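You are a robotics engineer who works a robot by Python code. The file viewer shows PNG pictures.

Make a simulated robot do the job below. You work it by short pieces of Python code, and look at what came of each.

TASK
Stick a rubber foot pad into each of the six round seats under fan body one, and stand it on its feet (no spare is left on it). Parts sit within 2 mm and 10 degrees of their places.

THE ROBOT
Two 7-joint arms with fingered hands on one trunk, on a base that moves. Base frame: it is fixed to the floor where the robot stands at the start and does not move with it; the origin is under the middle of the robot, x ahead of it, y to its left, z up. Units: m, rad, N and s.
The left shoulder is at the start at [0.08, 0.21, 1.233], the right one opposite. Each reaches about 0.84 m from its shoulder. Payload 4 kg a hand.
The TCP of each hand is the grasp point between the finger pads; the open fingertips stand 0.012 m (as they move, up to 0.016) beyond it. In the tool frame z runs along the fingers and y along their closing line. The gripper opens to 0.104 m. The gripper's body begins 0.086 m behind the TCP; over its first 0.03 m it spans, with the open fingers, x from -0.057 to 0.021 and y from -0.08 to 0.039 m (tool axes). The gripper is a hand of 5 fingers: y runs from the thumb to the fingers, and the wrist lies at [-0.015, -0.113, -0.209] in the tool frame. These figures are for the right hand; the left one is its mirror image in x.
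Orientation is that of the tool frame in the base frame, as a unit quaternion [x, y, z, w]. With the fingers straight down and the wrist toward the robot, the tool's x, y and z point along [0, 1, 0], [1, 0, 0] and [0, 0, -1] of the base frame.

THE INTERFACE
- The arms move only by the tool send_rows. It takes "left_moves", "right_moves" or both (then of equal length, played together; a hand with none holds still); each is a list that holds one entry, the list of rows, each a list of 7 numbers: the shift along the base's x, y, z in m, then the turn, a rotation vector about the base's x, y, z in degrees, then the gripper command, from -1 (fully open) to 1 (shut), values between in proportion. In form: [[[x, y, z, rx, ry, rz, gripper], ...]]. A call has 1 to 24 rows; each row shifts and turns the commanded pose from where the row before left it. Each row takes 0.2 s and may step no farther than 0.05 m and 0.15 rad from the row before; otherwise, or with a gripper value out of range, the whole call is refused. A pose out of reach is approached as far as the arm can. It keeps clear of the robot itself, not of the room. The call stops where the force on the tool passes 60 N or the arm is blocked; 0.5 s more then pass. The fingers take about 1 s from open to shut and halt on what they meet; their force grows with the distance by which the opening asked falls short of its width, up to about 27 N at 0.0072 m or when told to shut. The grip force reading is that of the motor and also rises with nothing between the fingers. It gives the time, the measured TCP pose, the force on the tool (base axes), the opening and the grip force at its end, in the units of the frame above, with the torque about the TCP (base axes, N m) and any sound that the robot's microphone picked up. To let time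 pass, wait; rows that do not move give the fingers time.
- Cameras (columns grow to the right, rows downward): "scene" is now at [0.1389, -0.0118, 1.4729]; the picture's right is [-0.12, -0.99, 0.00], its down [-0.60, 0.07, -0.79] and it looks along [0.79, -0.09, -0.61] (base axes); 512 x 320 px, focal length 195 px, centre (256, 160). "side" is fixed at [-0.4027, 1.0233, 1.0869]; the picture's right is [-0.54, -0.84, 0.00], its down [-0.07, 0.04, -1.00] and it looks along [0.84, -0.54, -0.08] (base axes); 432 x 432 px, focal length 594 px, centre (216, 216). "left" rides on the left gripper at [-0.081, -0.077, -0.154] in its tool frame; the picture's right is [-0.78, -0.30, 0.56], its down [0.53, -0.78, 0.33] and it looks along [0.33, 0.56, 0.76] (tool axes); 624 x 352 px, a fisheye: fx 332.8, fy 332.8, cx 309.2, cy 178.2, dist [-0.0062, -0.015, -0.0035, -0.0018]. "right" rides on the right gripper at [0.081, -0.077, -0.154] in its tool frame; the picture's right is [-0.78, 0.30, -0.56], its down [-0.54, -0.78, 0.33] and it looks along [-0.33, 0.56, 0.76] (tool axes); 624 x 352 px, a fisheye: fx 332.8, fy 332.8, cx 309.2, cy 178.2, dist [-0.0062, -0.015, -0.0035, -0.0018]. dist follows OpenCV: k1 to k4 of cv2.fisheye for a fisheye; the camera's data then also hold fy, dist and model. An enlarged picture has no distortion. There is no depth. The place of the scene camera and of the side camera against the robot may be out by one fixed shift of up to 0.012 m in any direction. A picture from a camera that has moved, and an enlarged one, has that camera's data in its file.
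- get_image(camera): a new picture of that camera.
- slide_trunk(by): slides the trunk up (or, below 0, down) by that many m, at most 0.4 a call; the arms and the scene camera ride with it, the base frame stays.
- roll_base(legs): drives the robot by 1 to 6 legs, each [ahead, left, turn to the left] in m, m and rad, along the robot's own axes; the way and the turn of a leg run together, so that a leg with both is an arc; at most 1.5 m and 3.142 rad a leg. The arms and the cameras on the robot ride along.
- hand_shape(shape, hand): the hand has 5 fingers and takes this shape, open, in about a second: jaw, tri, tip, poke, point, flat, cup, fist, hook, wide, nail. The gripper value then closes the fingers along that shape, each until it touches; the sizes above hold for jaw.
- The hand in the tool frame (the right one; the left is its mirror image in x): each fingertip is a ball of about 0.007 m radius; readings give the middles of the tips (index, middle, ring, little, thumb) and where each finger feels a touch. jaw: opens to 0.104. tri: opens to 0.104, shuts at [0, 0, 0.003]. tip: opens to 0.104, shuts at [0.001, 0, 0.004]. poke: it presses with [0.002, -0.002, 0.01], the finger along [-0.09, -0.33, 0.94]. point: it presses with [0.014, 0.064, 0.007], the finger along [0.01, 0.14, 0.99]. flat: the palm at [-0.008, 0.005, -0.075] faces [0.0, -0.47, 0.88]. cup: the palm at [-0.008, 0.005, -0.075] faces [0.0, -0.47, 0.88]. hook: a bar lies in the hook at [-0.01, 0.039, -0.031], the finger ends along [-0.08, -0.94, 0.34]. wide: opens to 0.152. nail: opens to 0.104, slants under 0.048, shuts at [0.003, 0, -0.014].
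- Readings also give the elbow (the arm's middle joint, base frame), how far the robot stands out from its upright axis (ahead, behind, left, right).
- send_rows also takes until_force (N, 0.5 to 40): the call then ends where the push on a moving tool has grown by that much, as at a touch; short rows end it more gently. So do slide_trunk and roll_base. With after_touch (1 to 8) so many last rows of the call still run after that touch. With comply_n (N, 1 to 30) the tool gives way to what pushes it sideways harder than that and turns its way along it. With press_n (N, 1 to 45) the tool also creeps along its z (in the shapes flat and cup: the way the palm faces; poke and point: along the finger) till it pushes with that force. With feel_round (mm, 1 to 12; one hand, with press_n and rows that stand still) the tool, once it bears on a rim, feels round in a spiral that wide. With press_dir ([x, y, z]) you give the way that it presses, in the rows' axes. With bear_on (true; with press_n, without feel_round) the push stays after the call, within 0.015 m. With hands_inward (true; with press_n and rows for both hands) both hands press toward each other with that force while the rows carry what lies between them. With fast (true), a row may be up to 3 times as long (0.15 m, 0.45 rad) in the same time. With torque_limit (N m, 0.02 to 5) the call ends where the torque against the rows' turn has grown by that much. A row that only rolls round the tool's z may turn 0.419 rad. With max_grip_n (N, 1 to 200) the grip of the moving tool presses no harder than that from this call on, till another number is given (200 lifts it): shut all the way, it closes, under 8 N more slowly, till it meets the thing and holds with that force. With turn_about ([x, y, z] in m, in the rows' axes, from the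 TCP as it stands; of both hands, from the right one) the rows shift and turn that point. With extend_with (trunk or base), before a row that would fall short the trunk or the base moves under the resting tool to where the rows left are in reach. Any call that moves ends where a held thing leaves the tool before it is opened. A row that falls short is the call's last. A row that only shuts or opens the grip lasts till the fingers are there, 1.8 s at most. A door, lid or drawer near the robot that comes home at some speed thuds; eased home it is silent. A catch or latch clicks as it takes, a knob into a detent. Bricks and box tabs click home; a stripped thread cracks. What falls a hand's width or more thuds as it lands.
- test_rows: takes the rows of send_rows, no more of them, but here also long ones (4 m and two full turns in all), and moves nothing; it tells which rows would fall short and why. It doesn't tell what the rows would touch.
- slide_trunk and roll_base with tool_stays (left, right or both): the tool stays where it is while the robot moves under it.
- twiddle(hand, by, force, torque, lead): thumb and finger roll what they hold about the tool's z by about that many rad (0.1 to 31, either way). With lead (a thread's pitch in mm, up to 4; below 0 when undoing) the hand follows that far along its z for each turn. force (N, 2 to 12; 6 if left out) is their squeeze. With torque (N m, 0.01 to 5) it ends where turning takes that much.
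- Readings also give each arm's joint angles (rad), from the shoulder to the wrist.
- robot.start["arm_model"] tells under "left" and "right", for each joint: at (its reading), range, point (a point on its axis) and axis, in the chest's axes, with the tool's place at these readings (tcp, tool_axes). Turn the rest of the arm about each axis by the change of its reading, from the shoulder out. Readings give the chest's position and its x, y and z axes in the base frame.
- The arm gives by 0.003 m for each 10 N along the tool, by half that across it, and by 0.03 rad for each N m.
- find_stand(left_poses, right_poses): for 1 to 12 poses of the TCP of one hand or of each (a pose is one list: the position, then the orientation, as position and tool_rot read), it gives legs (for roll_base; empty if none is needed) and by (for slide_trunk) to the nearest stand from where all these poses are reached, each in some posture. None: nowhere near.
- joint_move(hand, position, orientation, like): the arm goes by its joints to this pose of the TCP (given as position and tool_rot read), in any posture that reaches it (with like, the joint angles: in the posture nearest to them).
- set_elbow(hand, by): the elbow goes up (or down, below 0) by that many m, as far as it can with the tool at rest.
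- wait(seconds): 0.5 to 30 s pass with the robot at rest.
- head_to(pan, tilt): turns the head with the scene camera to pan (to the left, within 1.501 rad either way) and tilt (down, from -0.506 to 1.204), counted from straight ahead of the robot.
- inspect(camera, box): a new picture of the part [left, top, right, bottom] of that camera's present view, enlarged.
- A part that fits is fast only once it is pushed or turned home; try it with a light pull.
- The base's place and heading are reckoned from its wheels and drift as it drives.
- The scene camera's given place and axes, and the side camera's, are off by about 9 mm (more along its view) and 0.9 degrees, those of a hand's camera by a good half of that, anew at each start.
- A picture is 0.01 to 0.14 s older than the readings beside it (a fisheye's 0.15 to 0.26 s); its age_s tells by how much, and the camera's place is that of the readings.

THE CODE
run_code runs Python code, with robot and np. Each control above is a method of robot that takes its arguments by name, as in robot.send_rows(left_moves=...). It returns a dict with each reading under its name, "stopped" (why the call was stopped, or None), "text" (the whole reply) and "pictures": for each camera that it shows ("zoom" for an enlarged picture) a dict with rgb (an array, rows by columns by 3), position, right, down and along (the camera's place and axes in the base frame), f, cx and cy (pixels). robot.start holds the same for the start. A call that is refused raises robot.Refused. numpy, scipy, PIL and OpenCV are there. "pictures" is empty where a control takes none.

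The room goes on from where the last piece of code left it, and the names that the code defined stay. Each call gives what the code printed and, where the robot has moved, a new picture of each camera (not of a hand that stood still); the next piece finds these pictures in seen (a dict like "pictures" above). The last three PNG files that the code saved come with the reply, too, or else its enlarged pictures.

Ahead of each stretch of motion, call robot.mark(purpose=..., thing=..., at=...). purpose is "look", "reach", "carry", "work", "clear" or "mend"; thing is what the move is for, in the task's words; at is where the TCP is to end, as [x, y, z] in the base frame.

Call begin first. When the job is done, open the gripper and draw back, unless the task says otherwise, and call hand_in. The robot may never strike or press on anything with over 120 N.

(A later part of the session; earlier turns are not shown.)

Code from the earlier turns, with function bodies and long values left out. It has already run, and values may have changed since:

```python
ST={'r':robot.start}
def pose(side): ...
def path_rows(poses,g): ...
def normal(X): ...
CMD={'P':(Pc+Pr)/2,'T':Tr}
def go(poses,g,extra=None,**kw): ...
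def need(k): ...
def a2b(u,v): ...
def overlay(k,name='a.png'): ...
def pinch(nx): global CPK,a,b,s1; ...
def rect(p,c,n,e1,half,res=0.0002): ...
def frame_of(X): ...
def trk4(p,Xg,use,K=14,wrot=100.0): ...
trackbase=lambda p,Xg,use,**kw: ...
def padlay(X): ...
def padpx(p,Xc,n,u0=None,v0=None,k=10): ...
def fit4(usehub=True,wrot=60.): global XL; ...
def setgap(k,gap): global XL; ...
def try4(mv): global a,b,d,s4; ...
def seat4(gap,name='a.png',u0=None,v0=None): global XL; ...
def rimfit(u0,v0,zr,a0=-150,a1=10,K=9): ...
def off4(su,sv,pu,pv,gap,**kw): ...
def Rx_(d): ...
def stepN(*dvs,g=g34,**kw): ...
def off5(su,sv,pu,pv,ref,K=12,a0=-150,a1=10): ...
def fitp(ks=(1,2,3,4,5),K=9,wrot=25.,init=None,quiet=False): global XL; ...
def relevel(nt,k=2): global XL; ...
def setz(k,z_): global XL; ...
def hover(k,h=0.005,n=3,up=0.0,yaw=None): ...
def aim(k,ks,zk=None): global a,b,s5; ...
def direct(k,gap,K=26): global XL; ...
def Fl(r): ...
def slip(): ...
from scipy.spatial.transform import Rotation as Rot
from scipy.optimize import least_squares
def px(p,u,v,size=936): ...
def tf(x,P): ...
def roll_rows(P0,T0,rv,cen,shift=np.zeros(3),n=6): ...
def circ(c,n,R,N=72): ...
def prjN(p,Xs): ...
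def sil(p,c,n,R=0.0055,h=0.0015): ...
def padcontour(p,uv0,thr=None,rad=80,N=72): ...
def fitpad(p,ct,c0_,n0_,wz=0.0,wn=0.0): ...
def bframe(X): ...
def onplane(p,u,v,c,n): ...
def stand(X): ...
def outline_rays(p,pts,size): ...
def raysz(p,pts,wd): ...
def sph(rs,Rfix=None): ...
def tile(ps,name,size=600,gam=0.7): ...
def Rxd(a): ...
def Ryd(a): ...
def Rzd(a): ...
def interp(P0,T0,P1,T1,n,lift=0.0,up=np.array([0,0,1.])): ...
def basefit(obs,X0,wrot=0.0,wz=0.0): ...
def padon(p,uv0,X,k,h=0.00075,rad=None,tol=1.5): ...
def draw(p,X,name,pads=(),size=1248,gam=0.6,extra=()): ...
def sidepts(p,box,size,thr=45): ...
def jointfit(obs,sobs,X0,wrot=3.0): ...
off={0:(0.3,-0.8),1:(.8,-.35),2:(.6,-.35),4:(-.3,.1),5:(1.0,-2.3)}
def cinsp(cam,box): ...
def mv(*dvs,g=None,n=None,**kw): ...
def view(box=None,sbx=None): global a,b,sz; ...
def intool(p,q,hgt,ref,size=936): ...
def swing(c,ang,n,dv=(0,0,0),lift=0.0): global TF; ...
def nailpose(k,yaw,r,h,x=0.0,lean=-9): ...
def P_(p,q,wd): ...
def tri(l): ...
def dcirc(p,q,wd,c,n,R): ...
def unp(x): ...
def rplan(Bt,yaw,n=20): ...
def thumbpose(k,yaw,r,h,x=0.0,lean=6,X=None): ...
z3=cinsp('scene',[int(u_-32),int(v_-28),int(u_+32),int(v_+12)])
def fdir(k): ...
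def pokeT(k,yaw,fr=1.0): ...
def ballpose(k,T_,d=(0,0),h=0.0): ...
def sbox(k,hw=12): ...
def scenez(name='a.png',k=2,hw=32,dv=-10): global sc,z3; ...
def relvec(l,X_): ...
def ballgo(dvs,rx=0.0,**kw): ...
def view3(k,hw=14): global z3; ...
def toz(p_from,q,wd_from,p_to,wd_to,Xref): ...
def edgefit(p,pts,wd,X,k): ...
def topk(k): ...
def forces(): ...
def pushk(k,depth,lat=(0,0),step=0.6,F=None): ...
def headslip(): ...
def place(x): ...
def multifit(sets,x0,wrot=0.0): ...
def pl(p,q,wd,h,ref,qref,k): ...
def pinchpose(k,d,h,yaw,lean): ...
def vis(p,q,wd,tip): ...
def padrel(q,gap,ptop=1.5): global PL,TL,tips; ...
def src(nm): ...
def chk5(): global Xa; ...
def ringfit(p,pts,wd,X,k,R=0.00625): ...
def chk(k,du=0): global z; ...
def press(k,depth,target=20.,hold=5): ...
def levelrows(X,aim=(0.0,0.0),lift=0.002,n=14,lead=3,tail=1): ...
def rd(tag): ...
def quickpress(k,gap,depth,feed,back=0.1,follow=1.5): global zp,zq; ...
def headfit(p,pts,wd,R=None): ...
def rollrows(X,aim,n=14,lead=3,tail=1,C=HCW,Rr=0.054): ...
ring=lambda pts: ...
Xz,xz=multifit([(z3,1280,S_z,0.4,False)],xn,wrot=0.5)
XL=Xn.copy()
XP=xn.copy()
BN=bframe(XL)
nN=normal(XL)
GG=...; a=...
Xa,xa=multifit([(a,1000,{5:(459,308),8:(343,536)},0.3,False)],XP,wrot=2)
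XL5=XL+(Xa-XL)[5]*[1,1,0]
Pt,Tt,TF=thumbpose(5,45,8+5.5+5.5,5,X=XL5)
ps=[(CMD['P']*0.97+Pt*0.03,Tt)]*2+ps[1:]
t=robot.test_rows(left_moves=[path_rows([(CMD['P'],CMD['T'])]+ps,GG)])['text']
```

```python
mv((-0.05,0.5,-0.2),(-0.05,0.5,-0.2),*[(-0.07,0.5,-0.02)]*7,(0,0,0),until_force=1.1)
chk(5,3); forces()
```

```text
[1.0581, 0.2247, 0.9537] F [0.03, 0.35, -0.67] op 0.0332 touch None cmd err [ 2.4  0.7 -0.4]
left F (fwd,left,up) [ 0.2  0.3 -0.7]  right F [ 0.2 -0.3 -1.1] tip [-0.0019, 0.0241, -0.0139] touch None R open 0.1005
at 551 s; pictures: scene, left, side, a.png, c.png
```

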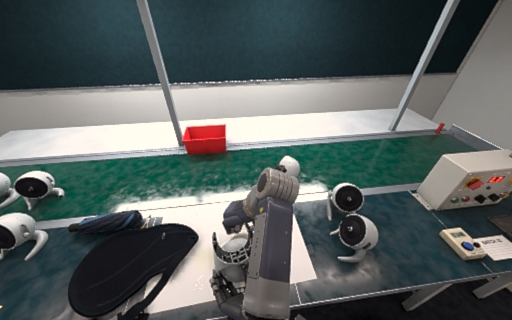

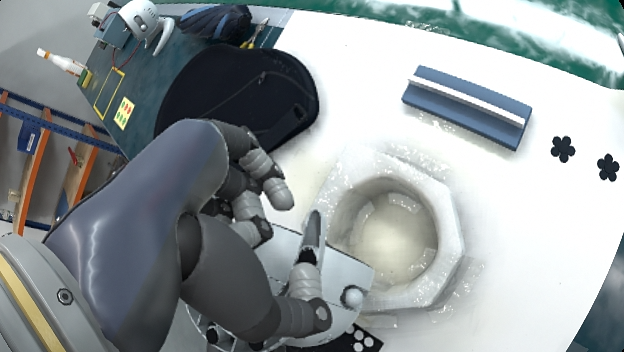

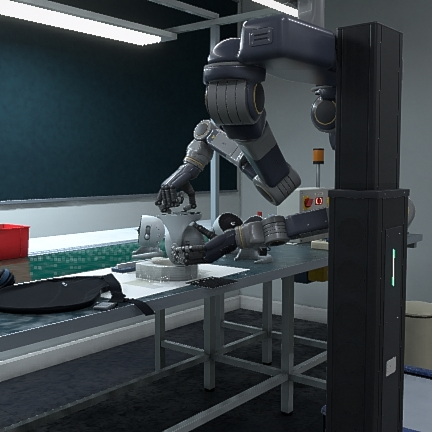

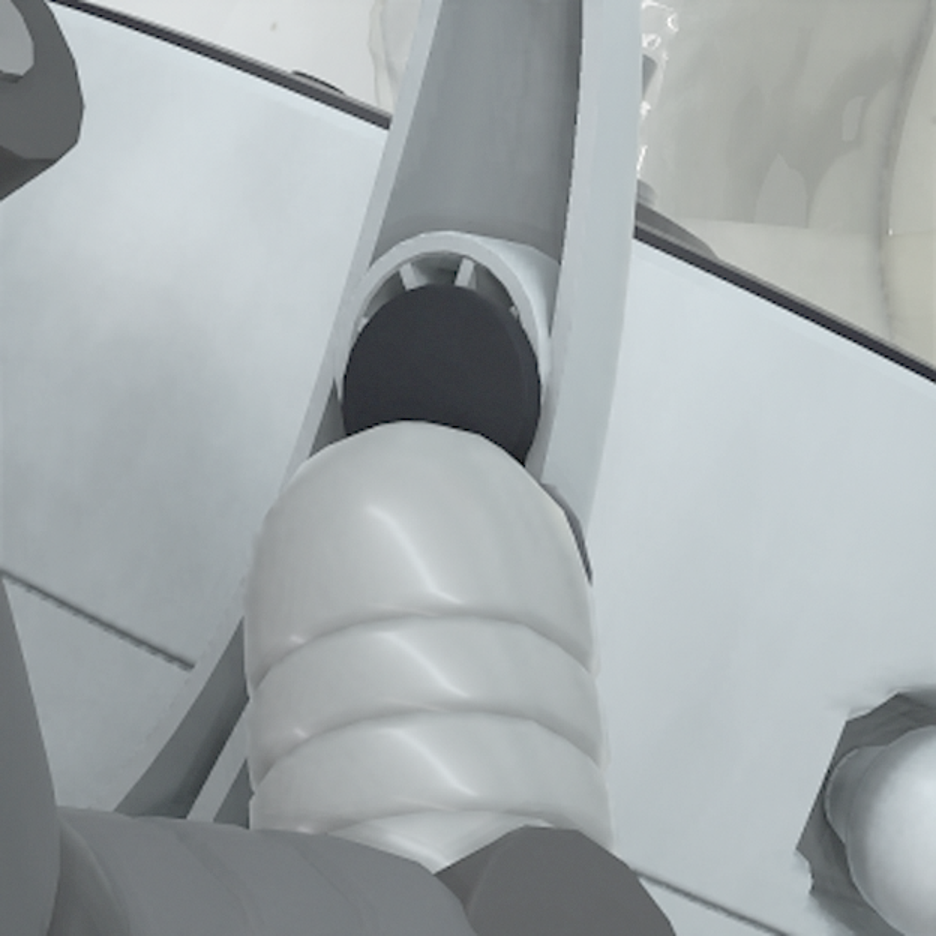

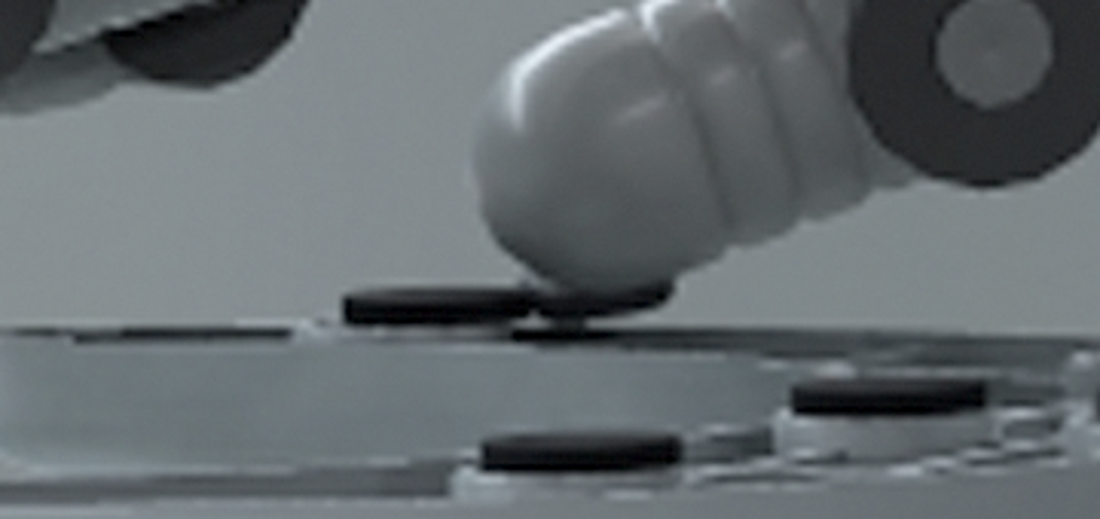

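```python
mv(*[(-0.05,0.48,0.04)]*5,(0,0,0),until_force=1.1)
chk(5,3); forces()
```

```text
[1.0615, 0.225, 0.9529] F [-0.31, -0.16, 0.42] op 0.0342 touch None cmd err [-0.6 -0.7  0.2]
left F (fwd,left,up) [-0.3  0.   0.4]  right F [ 0.3 -0.2 -0.2] tip [-0.0019, 0.0241, -0.0139] touch None R open 0.1005
at 553 s; pictures: scene, side, a.png, c.png
```

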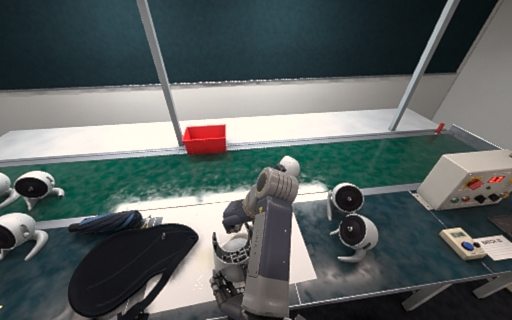

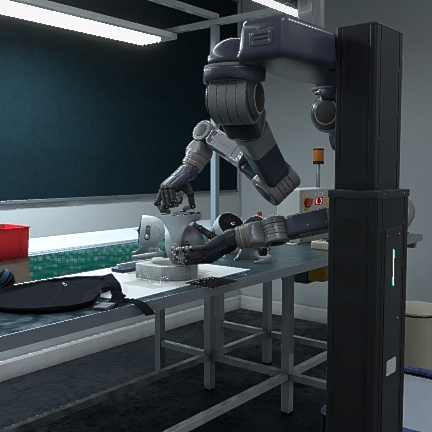

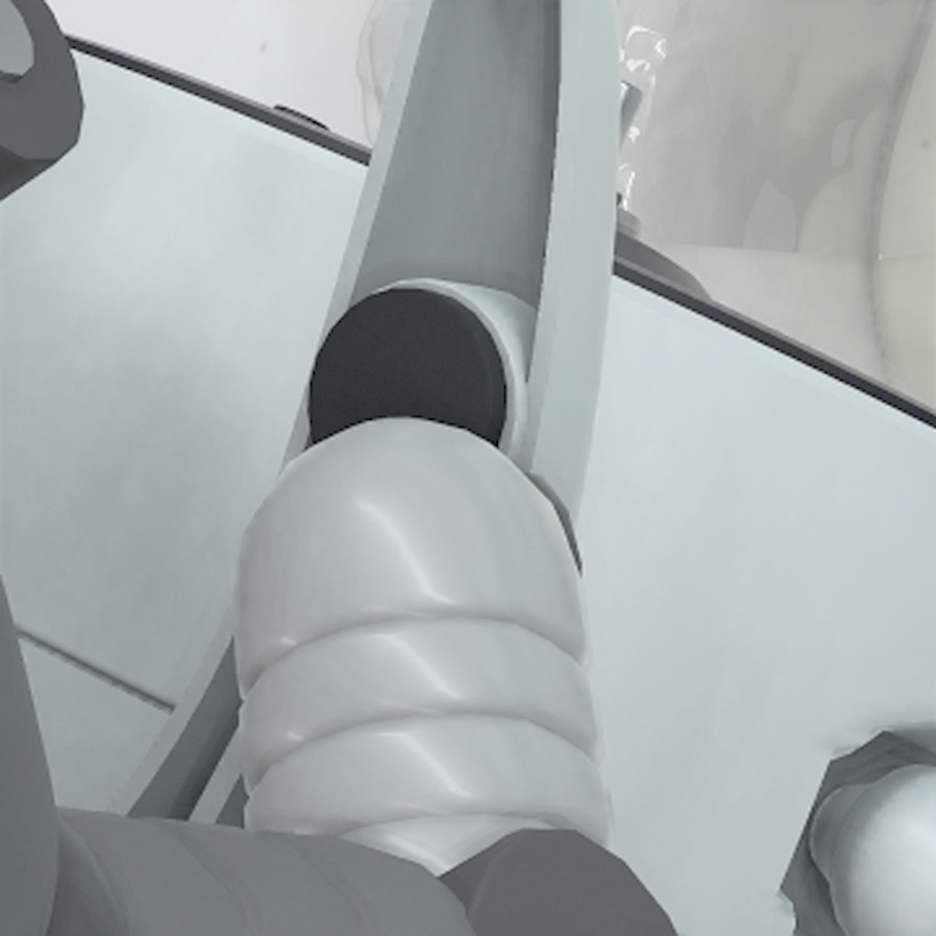

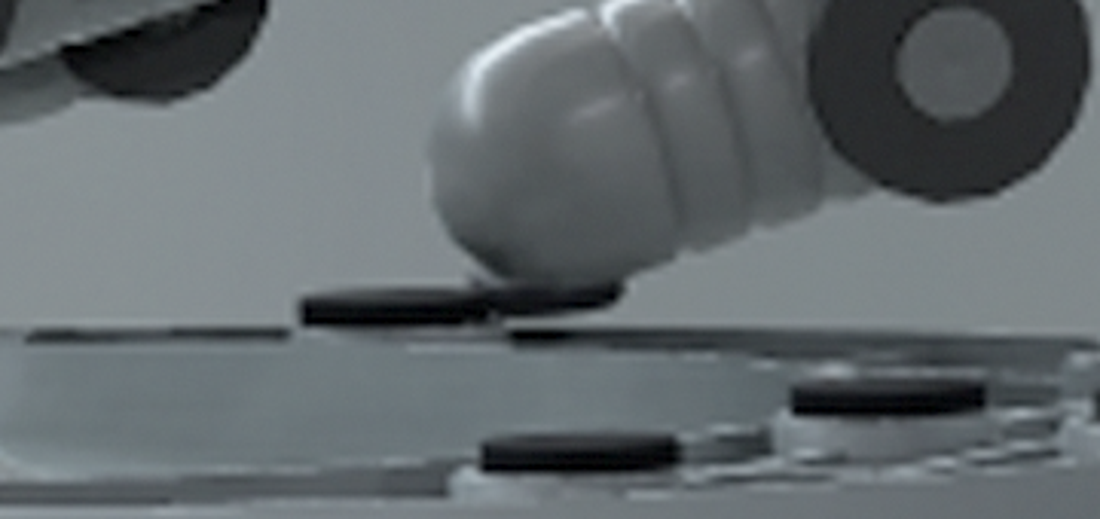

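```python
off[5]=np.array([0.2,0.2])
scenez('b.png',dv=-6,hw=34)
a=cinsp('left',[250,180,400,330]); draw(a,XL,'a.png',size=1000)
def sideT(A,X=None,pitch=0):
    X=XL if X is None else X; n_=normal(X); y=-n_
    z=np.array([np.cos(np.radians(A)),np.sin(np.radians(A)),0]); z-=y*(z@y); z/=np.linalg.norm(z)
    return np.c_[np.cross(y,z),y,z]@Rxd(pitch)
P_a,T_a=CMD['P'],CMD['T']
for A in (55,65,75,85,95):
    Ts=sideT(A); Ps=XL5[5]-nN*0.0052-Ts[:,2]*0.0035
    Pm=Ps-Ts[:,2]*0.045+[0,0,0.02]
    ps=[(P_a+[0,0,0.02],T_a)]+interp(P_a+[0,0,0.02],T_a,Pm,Ts,18,lift=0.015)+interp(Pm,Ts,Ps,Ts,4)
    t=robot.test_rows(left_moves=[path_rows([(P_a,T_a)]+ps,GG)])['text']; print(A,t[:420]); print()
```

```text
55 left hand would fall short: row 12, 13, 14, 15, 16, 17, 18, 19, 20, 21, 22, 23 (row 12: joint 1, 7 at its end (1 is at the shoulder); short by 0.003 m and 0.157 rad; another posture of the arm reaches the last pose; with extend_with the robot looks for a place from which the rows are in reach)
left fingertips at the last pose, as now bent (base frame): [[1.047, 0.199, 0.934], [1.037, 0.166, 0.962], [1.046, 0.15, 0.96

65 left hand would fall short: row 12, 13, 14, 15, 16, 17, 18, 19, 20, 21, 22, 23 (row 12: joint 7 at its end (1 is at the shoulder); short by 0.006 m and 0.297 rad; another posture of the arm reaches the last pose; with extend_with the robot looks for a place from which the rows are in reach)
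left fingertips at the last pose, as now bent (base frame): [[1.05, 0.198, 0.934], [1.046, 0.164, 0.962], [1.057, 0.15, 0.965], 

75 left hand would fall short: row 11, 12, 13, 14, 15, 16, 17, 18, 19, 20, 21, 22, 23 (row 11: joint 7 at its end (1 is at the shoulder); short by 0.003 m and 0.157 rad; another posture of the arm reaches the last pose; with extend_with the robot looks for a place from which the rows are in reach)
left fingertips at the last pose, as now bent (base frame): [[1.053, 0.196, 0.934], [1.055, 0.162, 0.962], [1.068, 0.15, 0.9

85 every row is in reach
left fingertips at the last pose, as now bent (base frame): [[1.056, 0.195, 0.933], [1.064, 0.162, 0.962], [1.079, 0.152, 0.965], [1.089, 0.144, 0.966], [1.055, 0.194, 0.982]]

95 left hand would fall short: row 13, 14, 15, 16, 17, 18, 19, 20 (row 13: joint 4, 6 at its end (1 is at the shoulder); short by 0.005 m and 0.175 rad; another posture of the arm reaches the last pose; with extend_with the robot looks for a place from which the rows are in reach)
left fingertips at the last pose, as now bent (base frame): [[1.058, 0.195, 0.933], [1.072, 0.163, 0.962], [1.089, 0.157, 0.965], [1.1, 0.151
at 553 s; pictures: scene, side, b.png, a.png
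```

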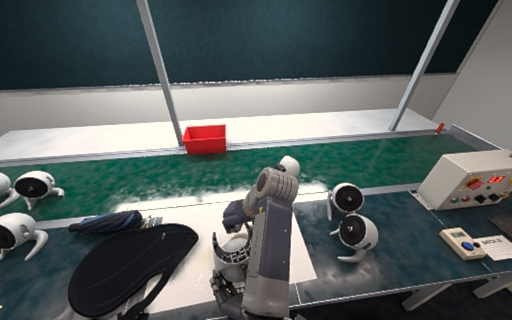

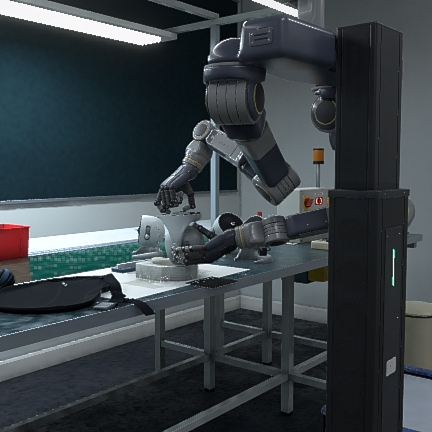

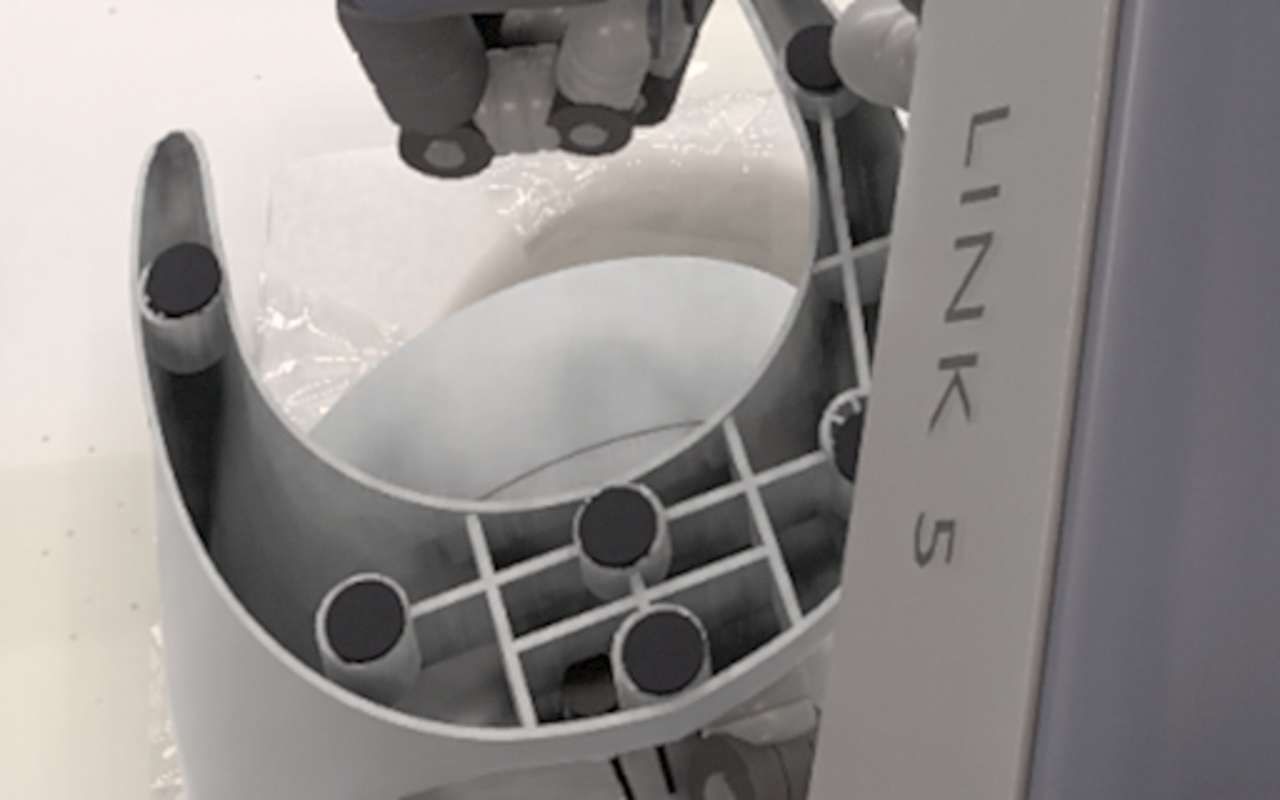

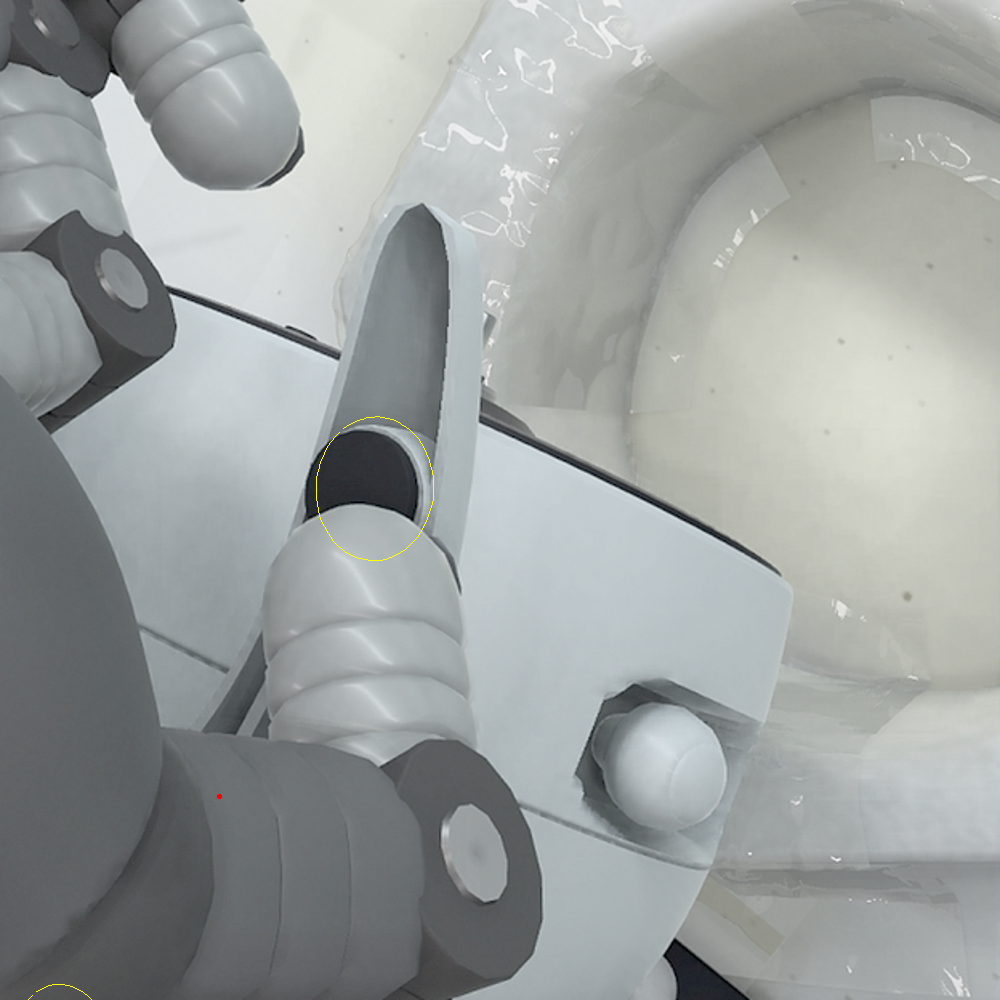

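```python
def chestT():
    r=ST['r']; return np.array(r['chest position']),np.array(r['chest axes']).T
def fkm(side,q):
    m=robot.start['arm_model'][side]; R_=np.eye(3); t=np.zeros(3); pts=[]
    for i in range(7):
        p=R_@np.array(m['point'][i])+t; ax=R_@np.array(m['axis'][i]); ax/=np.linalg.norm(ax); pts.append(p)
        Ri=Rot.from_rotvec(ax*(q[i]-m['at'][i])).as_matrix(); R_=Ri@R_; t=Ri@(t-p)+p
    c,Rc=chestT()
    return c+Rc@(R_@np.array(m['tcp'])+t),Rc@R_@np.array(m['tool_axes']).T,np.array([c+Rc@p for p in pts])
ql=np.array(ST['r']['left_joint angles']); qr=np.array(ST['r']['right_joint angles'])
Pf,Tf,ptsL=fkm('left',ql); print(np.round(Pf-pose('left')[0],4),np.round(Tf-pose('left')[1],2).max()); print(ql,np.round(ptsL,3))
ptsR=fkm('right',qr)[2]; print(np.round(ptsR,3))
RNG=np.array(robot.start['arm_model']['left']['range'])
def ik(side,P,T,q0,fix=None,wq=0.002):
    def f(q):
        Pf,Tf,_=fkm(side,q); e=np.r_[(Pf-P)*5,Rot.from_matrix(Tf@T.T).as_rotvec(),wq*(q-q0)]
        return np.r_[e,(q[fix[0]]-fix[1])] if fix else e
    s_=least_squares(f,np.clip(q0,RNG[:,0]+1e-3,RNG[:,1]-1e-3),bounds=(RNG[:,0],RNG[:,1])); return s_.x,np.linalg.norm(s_.fun[:6])
for A in (65,75,85):
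  for pit in (0,-12):
    Ts=sideT(A,pitch=pit); Ps=XL5[5]-nN*0.0052-Ts[:,2]*0.0035
    for br,q0 in (('same',np.array([-1.3,1.0,1.0,1.4,-2.4,-1.6,2.5])),('flip',np.array([-1.0,1.0,0.3,1.2,1.0,1.6,-0.5]))):
        for j3 in (-0.8,0.0,0.8,1.3):
            q,e=ik('left',Ps,Ts,q0,fix=(2,j3))
            if e<0.004: print(A,pit,br,np.round(q,2),'margin',round(np.min(np.minimum(q-RNG[:,0],RNG[:,1]-q)),2),'elbow',np.round(fkm('left',q)[2][3],3))
print(sideT(85,pitch=-12)[:,2])
```

```text
[-0.0028 -0.0004  0.0031] 0.01
[-1.26   0.99   0.93   1.351 -1.323 -1.766  1.159] [[0.623 0.322 1.298]
 [0.623 0.322 1.228]
 [0.667 0.261 1.179]
 [0.752 0.114 1.053]
 [0.835 0.132 1.102]
 [1.025 0.142 1.177]
 [1.032 0.176 1.116]]
[[ 0.75  -0.078  1.298]
 [ 0.751 -0.078  1.228]
 [ 0.709 -0.092  1.149]
 [ 0.6   -0.139  0.974]
 [ 0.671 -0.071  0.971]
 [ 0.808  0.072  0.924]
 [ 0.851  0.126  0.91 ]]
65 0 flip [-1.02  0.73  0.    1.05  2.19  1.91  1.57] margin 0.1 elbow [0.763 0.202 0.99 ]
65 0 flip [-1.41  0.84  0.8   1.05  1.65  1.63  1.47] margin 0.38 elbow [0.708 0.125 1.018]
65 0 flip [-1.55  1.05  1.3   1.05  1.23  1.39  1.5 ] margin 0.32 elbow [0.688 0.072 1.074]
65 -12 flip [-0.96  0.75  0.    1.15  2.38  1.96  1.51] margin 0.05 elbow [0.774 0.207 0.995]
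65 -12 flip [-1.37  0.88  0.8   1.15  1.83  1.67  1.34] margin 0.33 elbow [0.718 0.121 1.026]
65 -12 flip [-1.53  1.11  1.3   1.15  1.41  1.41  1.32] margin 0.34 elbow [0.696 0.065 1.09 ]
75 0 flip [-0.99  0.85  0.    0.84  2.23  1.97  1.74] margin 0.04 elbow [0.788 0.189 1.015]
75 0 flip [-1.3   0.95  0.8   0.84  1.6   1.72  1.65] margin 0.29 elbow [0.741 0.116 1.043]
75 0 flip [-1.41  1.12  1.3   0.84  1.16  1.53  1.68] margin 0.46 elbow [0.727 0.074 1.094]
75 -12 flip [-0.93  0.85  0.    0.98  2.4   2.    1.67] margin 0.01 elbow [0.795 0.198 1.015]
75 -12 flip [-1.29  0.97  0.8   0.98  1.78  1.74  1.52] margin 0.27 elbow [0.744 0.115 1.047]
75 -12 flip [-1.42  1.17  1.3   0.98  1.34  1.51  1.52] margin 0.45 elbow [0.727 0.068 1.106]
85 0 flip [-0.95  0.99  0.    0.59  2.29  2.01  1.92] margin 0.0 elbow [0.815 0.179 1.047]
85 0 flip [-1.17  1.07  0.8   0.6   1.58  1.82  1.84] margin 0.19 elbow [0.779 0.118 1.072]
85 0 flip [-1.25  1.19  1.3   0.6   1.12  1.68  1.87] margin 0.33 elbow [0.771 0.087 1.112]
85 -12 flip [-1.19  1.06  0.8   0.8   1.76  1.8   1.71] margin 0.2 elbow [0.773 0.116 1.069]
85 -12 flip [-1.3   1.22  1.3   0.8   1.3   1.61  1.72] margin 0.39 elbow [0.761 0.077 1.121]
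[ 0.0863  0.9736 -0.2113]
at 553 s; pictures: none, as the robot has not moved
```

```python
S_z={5:(820,60),8:(847,259),7:(750,483),10:(771,551),9:(645,603),11:(512,650),6:(490,583),(2,-0.2,0.3,1.5):(618,526),(3,-0.45,-0.35,1.5):(662,653),(1,-0.45,-0.22,1.5):(366,620),(0,0.3,-0.8,1.5):(183,277)}
Xz2,xz2=multifit([(z3,1280,S_z,0.4,False)],xz,wrot=1.5); print(np.round(xz2-xz,1))
XL=XL5+(Xz2-Xz)*[1,1,0]; BN=bframe(XL); nN=normal(XL)
P_a=CMD['P']; T_a=CMD['T']
ps=[(P_a+TF@np.array(d)*1e-3,T_a) for d in [(0,-0.5,-0.1),(0,-1.2,-0.6),(0,-2,-2),(0,-2.5,-6),(0,-2.5,-11)]]
Pt,Tt,TF4=thumbpose(4,15,3.2+5.5+3.8,4.0,x=0.8)
ps+=interp(ps[-1][0],T_a,Pt+[0,0,0.009],Tt,15,lift=0.006)+[(Pt+[0,0,0.006],Tt),(Pt+[0,0,0.003],Tt),(Pt+[0,0,0.001],Tt),(Pt,Tt)]
rows=path_rows([(P_a,T_a)]+ps,GG)
t=robot.test_rows(left_moves=[rows])['text']; print(t[:300])
if t.startswith('every row'):
    robot.mark(purpose='mend',thing='rubber foot pad',at=list(map(float,Pt)))
    go(ps,GG); TF=TF4
    chk(4,3); forces(); print(ST['r']['left_joint angles'])
```

```text
seat3 [987.5 -90.9 956.4] yaw,pitch(front down +),roll(right down +) [31.7  0.1 -0.9] shifts [] rms 0.52 max 1.1
[ 1.4 -0.2 -0.7 -0.4 -0.1  0.1]
every row is in reach
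left fingertips at the last pose, as now bent (base frame): [[1.025, 0.217, 0.97], [1.0, 0.207, 1.006], [0.987, 0.216, 1.014], [0.979, 0.224, 1.021], [0.992, 0.182, 0.978]]
[1.0078, 0.1989, 0.9594] F [0.06, 0.09, 0.47] op 0.0333 touch None cmd err [-1.1  0.3 -1.3]
left F (fwd,left,up) [0.1 0.  0.5]  right F [ 0.2 -0.9  0. ] tip [-0.0019, 0.0241, -0.0139] touch None R open 0.1005
[-1.491, 0.792, 0.923, 1.726, -1.115, -1.731, 0.675]
at 559 s; pictures: scene, left, side, a.png, c.png
```

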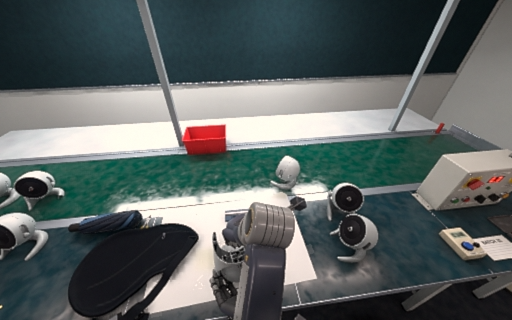

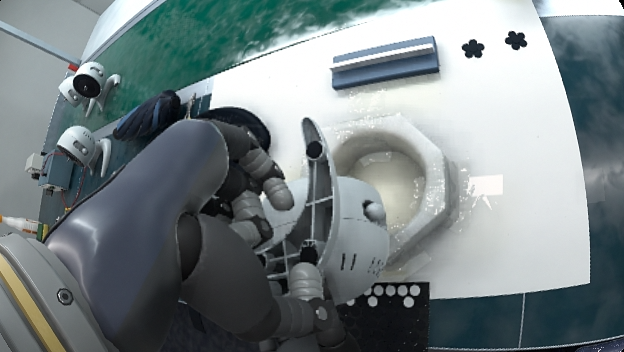

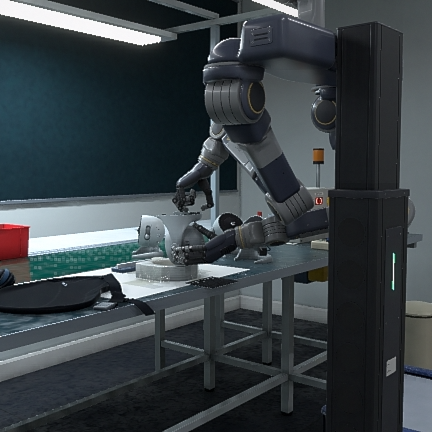

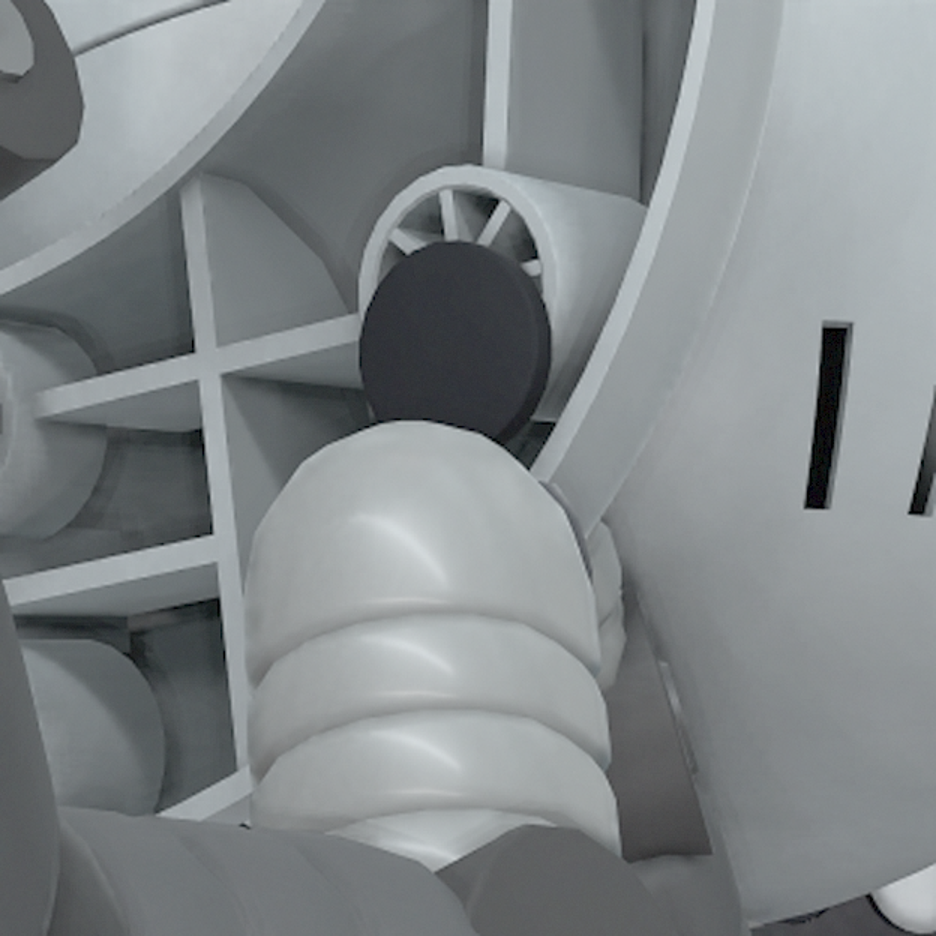

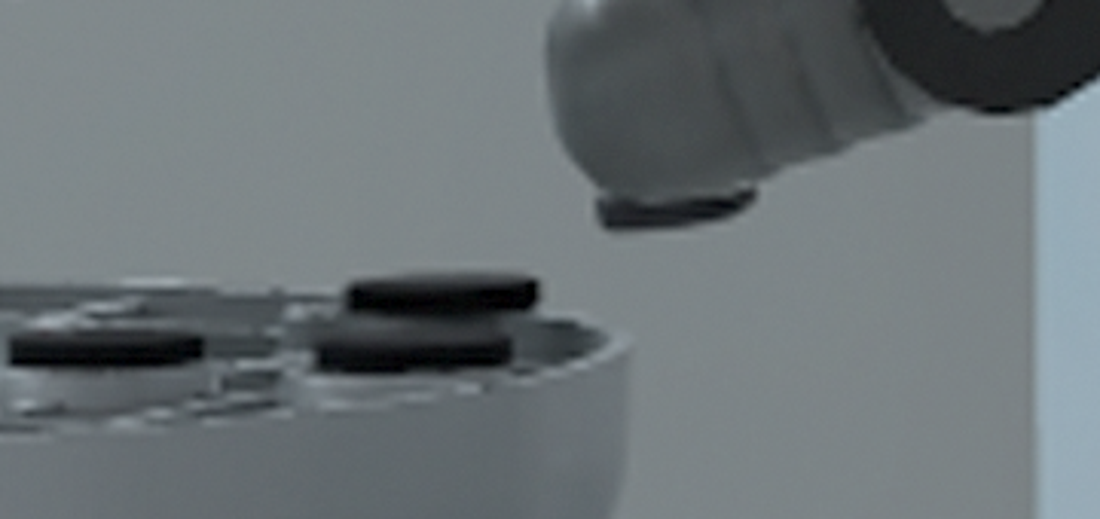

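```python
print(ST['r']['left_elbow'])
mv((0.1,0,0.8),(0.1,0,1.1),(0.1,0.1,0.9),(0.1,0.3,0.5),(0,0.5,0.25),(0,0.5,0.05),(0,0.4,0),(0,0,0),until_force=1.0)
chk(4,3); forces()
```

```text
[0.6866, 0.1305, 1.008]
[1.007, 0.2015, 0.9566] F [-0.38, 0.1, -0.14] op 0.0333 touch None cmd err [ 0.9 -0.1 -2.1]
left F (fwd,left,up) [-0.3  0.3 -0.1]  right F [-0.  -0.1 -0.1] tip [-0.0019, 0.0241, -0.0139] touch None R open 0.1005
at 561 s; pictures: scene, left, side, a.png, c.png
```

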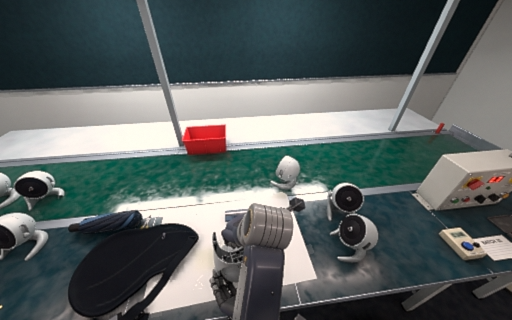

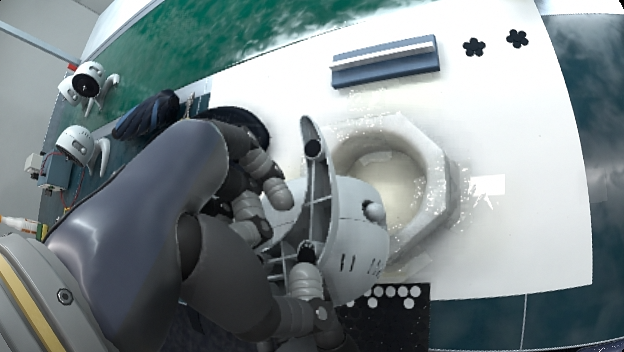

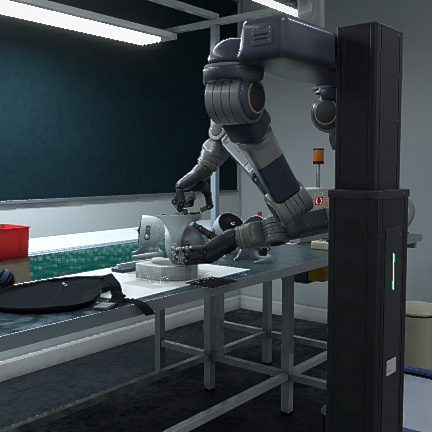

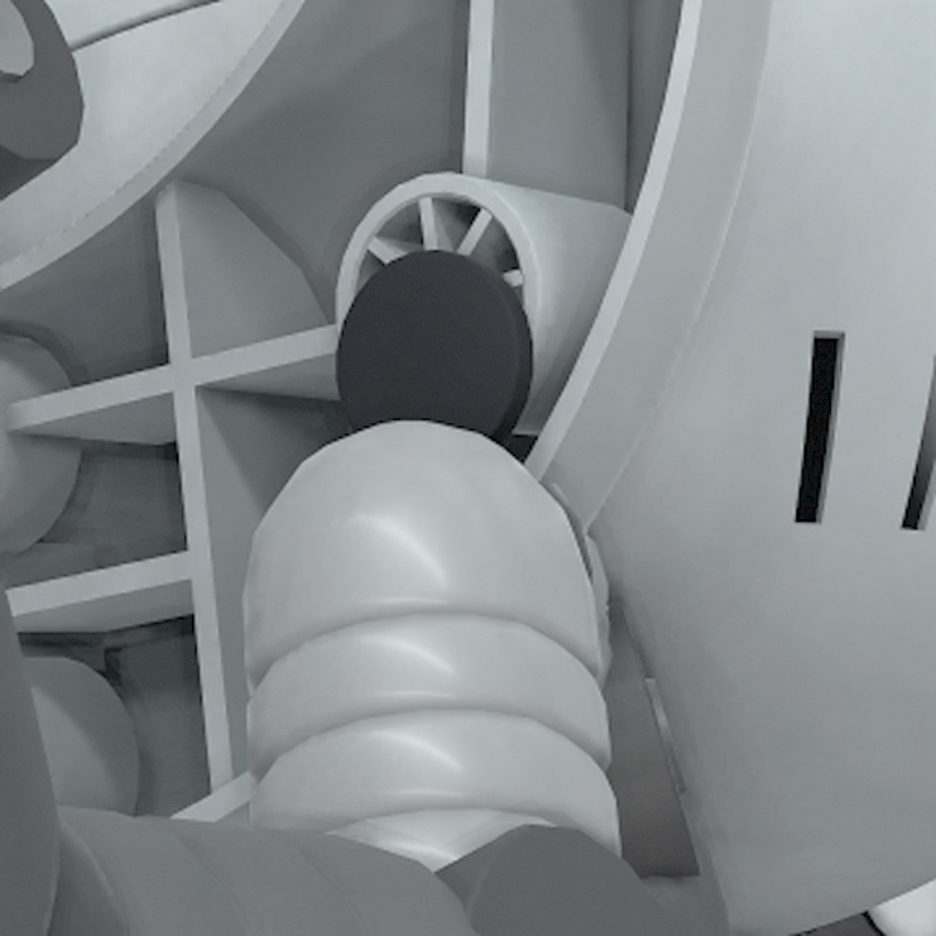

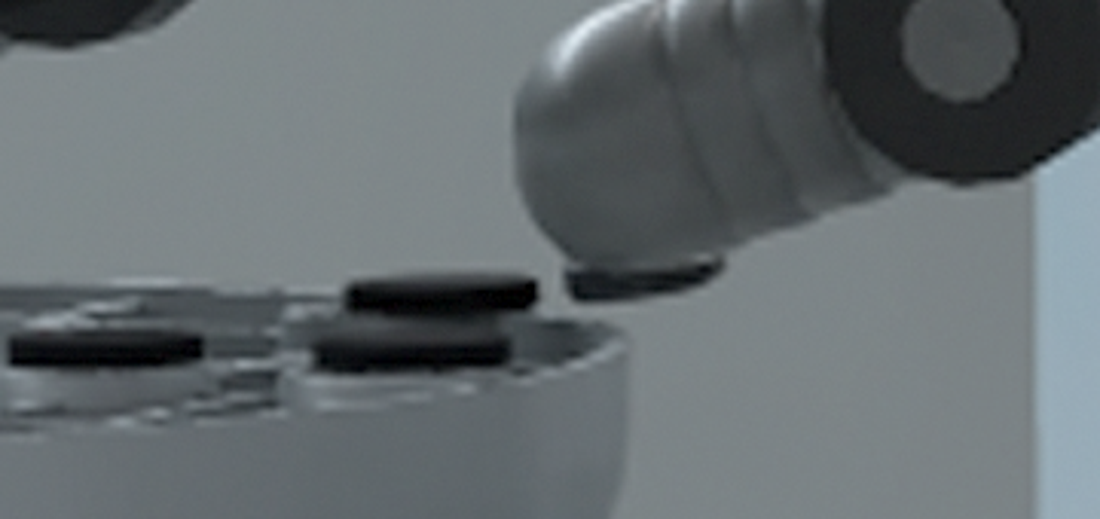

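```python
mv(*[(-0.12,0.48,0.03)]*9,(0,0,0),until_force=1.1)
chk(4,3); forces()
```

```text
STOPPED: stopped in row 9 (left hand): the force on the tool changed by as much as was asked; the commanded pose now lies on the row's line, as far along as the tool got
STOP stopped in row 9 (left hand): the force on the tool changed by as much as was asked; the commanded pose now lies on the row's line, as far along as the tool got
[1.0106, 0.2039, 0.9559] F [0.11, -0.18, 0.07] op 0.0334 touch [None, None, None, None, [-0.0018, -0.0204, -0.0073]] cmd err [ 0.1 -0.1  0.2]
left F (fwd,left,up) [-0.  -0.2  0.1]  right F [ 0.  -0.6 -1. ] tip [-0.0019, 0.0241, -0.0139] touch None R open 0.1002
at 564 s; pictures: scene, left, side, a.png, c.png
```

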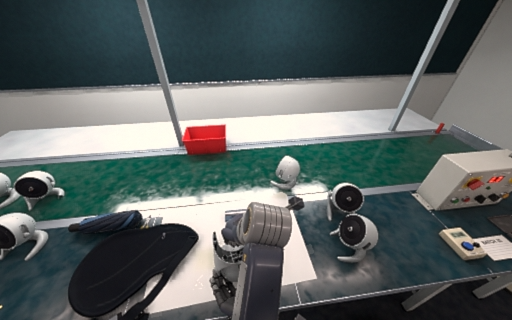

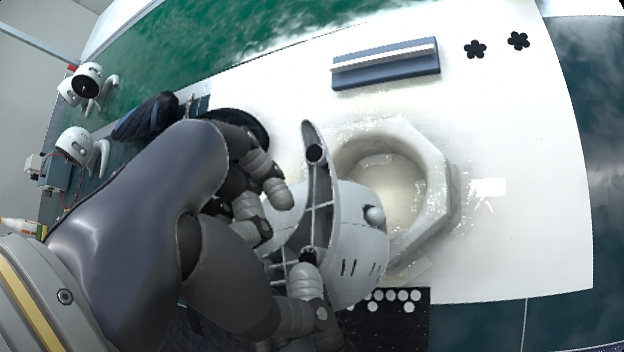

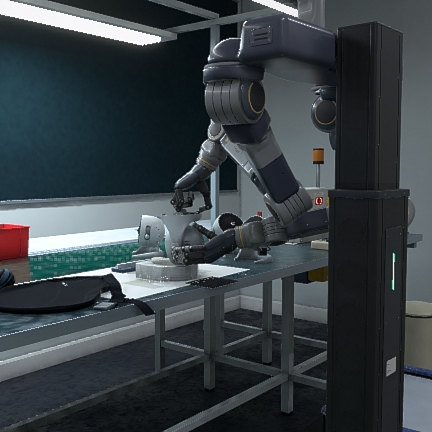

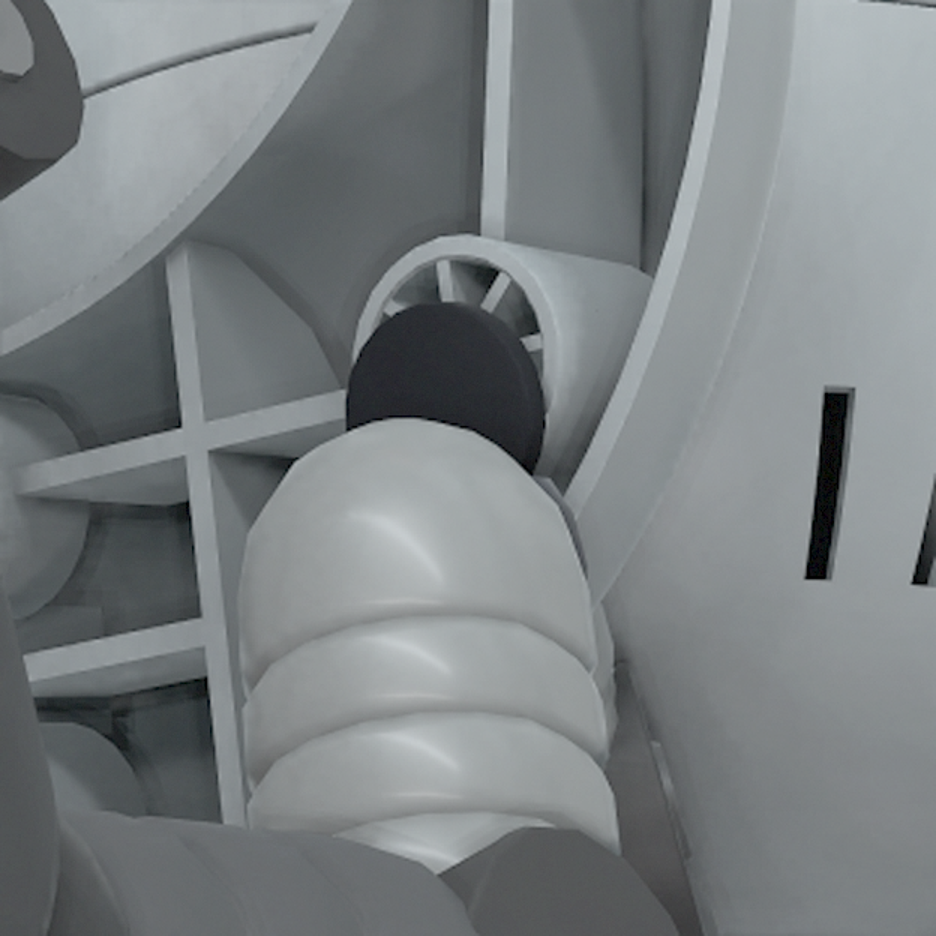

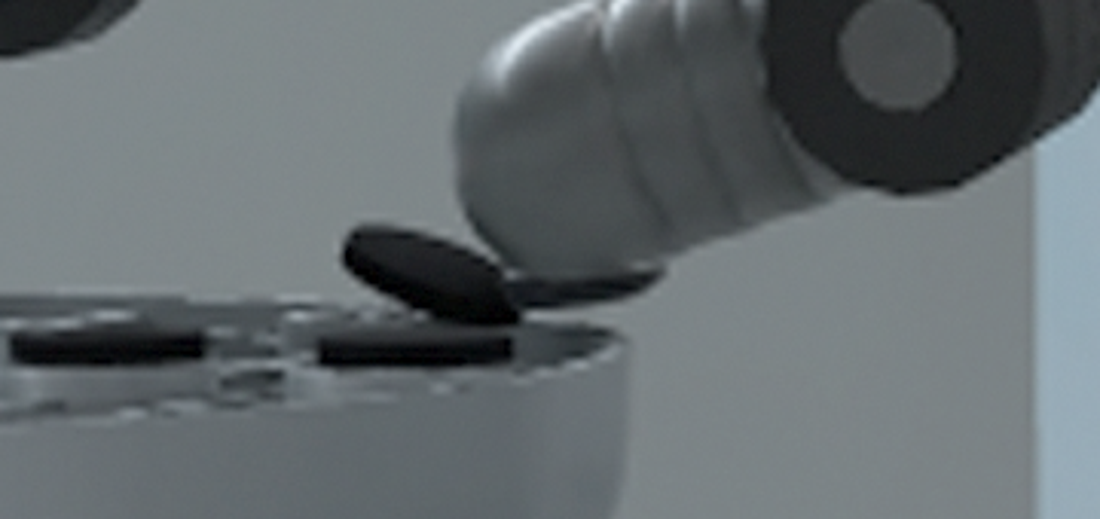

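```python
mv((0,-0.3,0),(0,-0.5,0),(0,-0.6,0),(0,-0.7,0),(0,-0.6,0.1),(0,-0.4,0.3),(0,0,0.3),(0,0,0))
chk(4,3); forces()
```

```text
[1.007, 0.201, 0.9551] F [0.32, -0.07, 0.21] op 0.0335 touch None cmd err [ 0.8 -1.5  0.3]
left F (fwd,left,up) [ 0.2 -0.2  0.2]  right F [ 0.3 -0.  -2.3] tip [-0.0019, 0.0241, -0.0139] touch None R open 0.0998
at 567 s; pictures: scene, side, a.png, c.png
```

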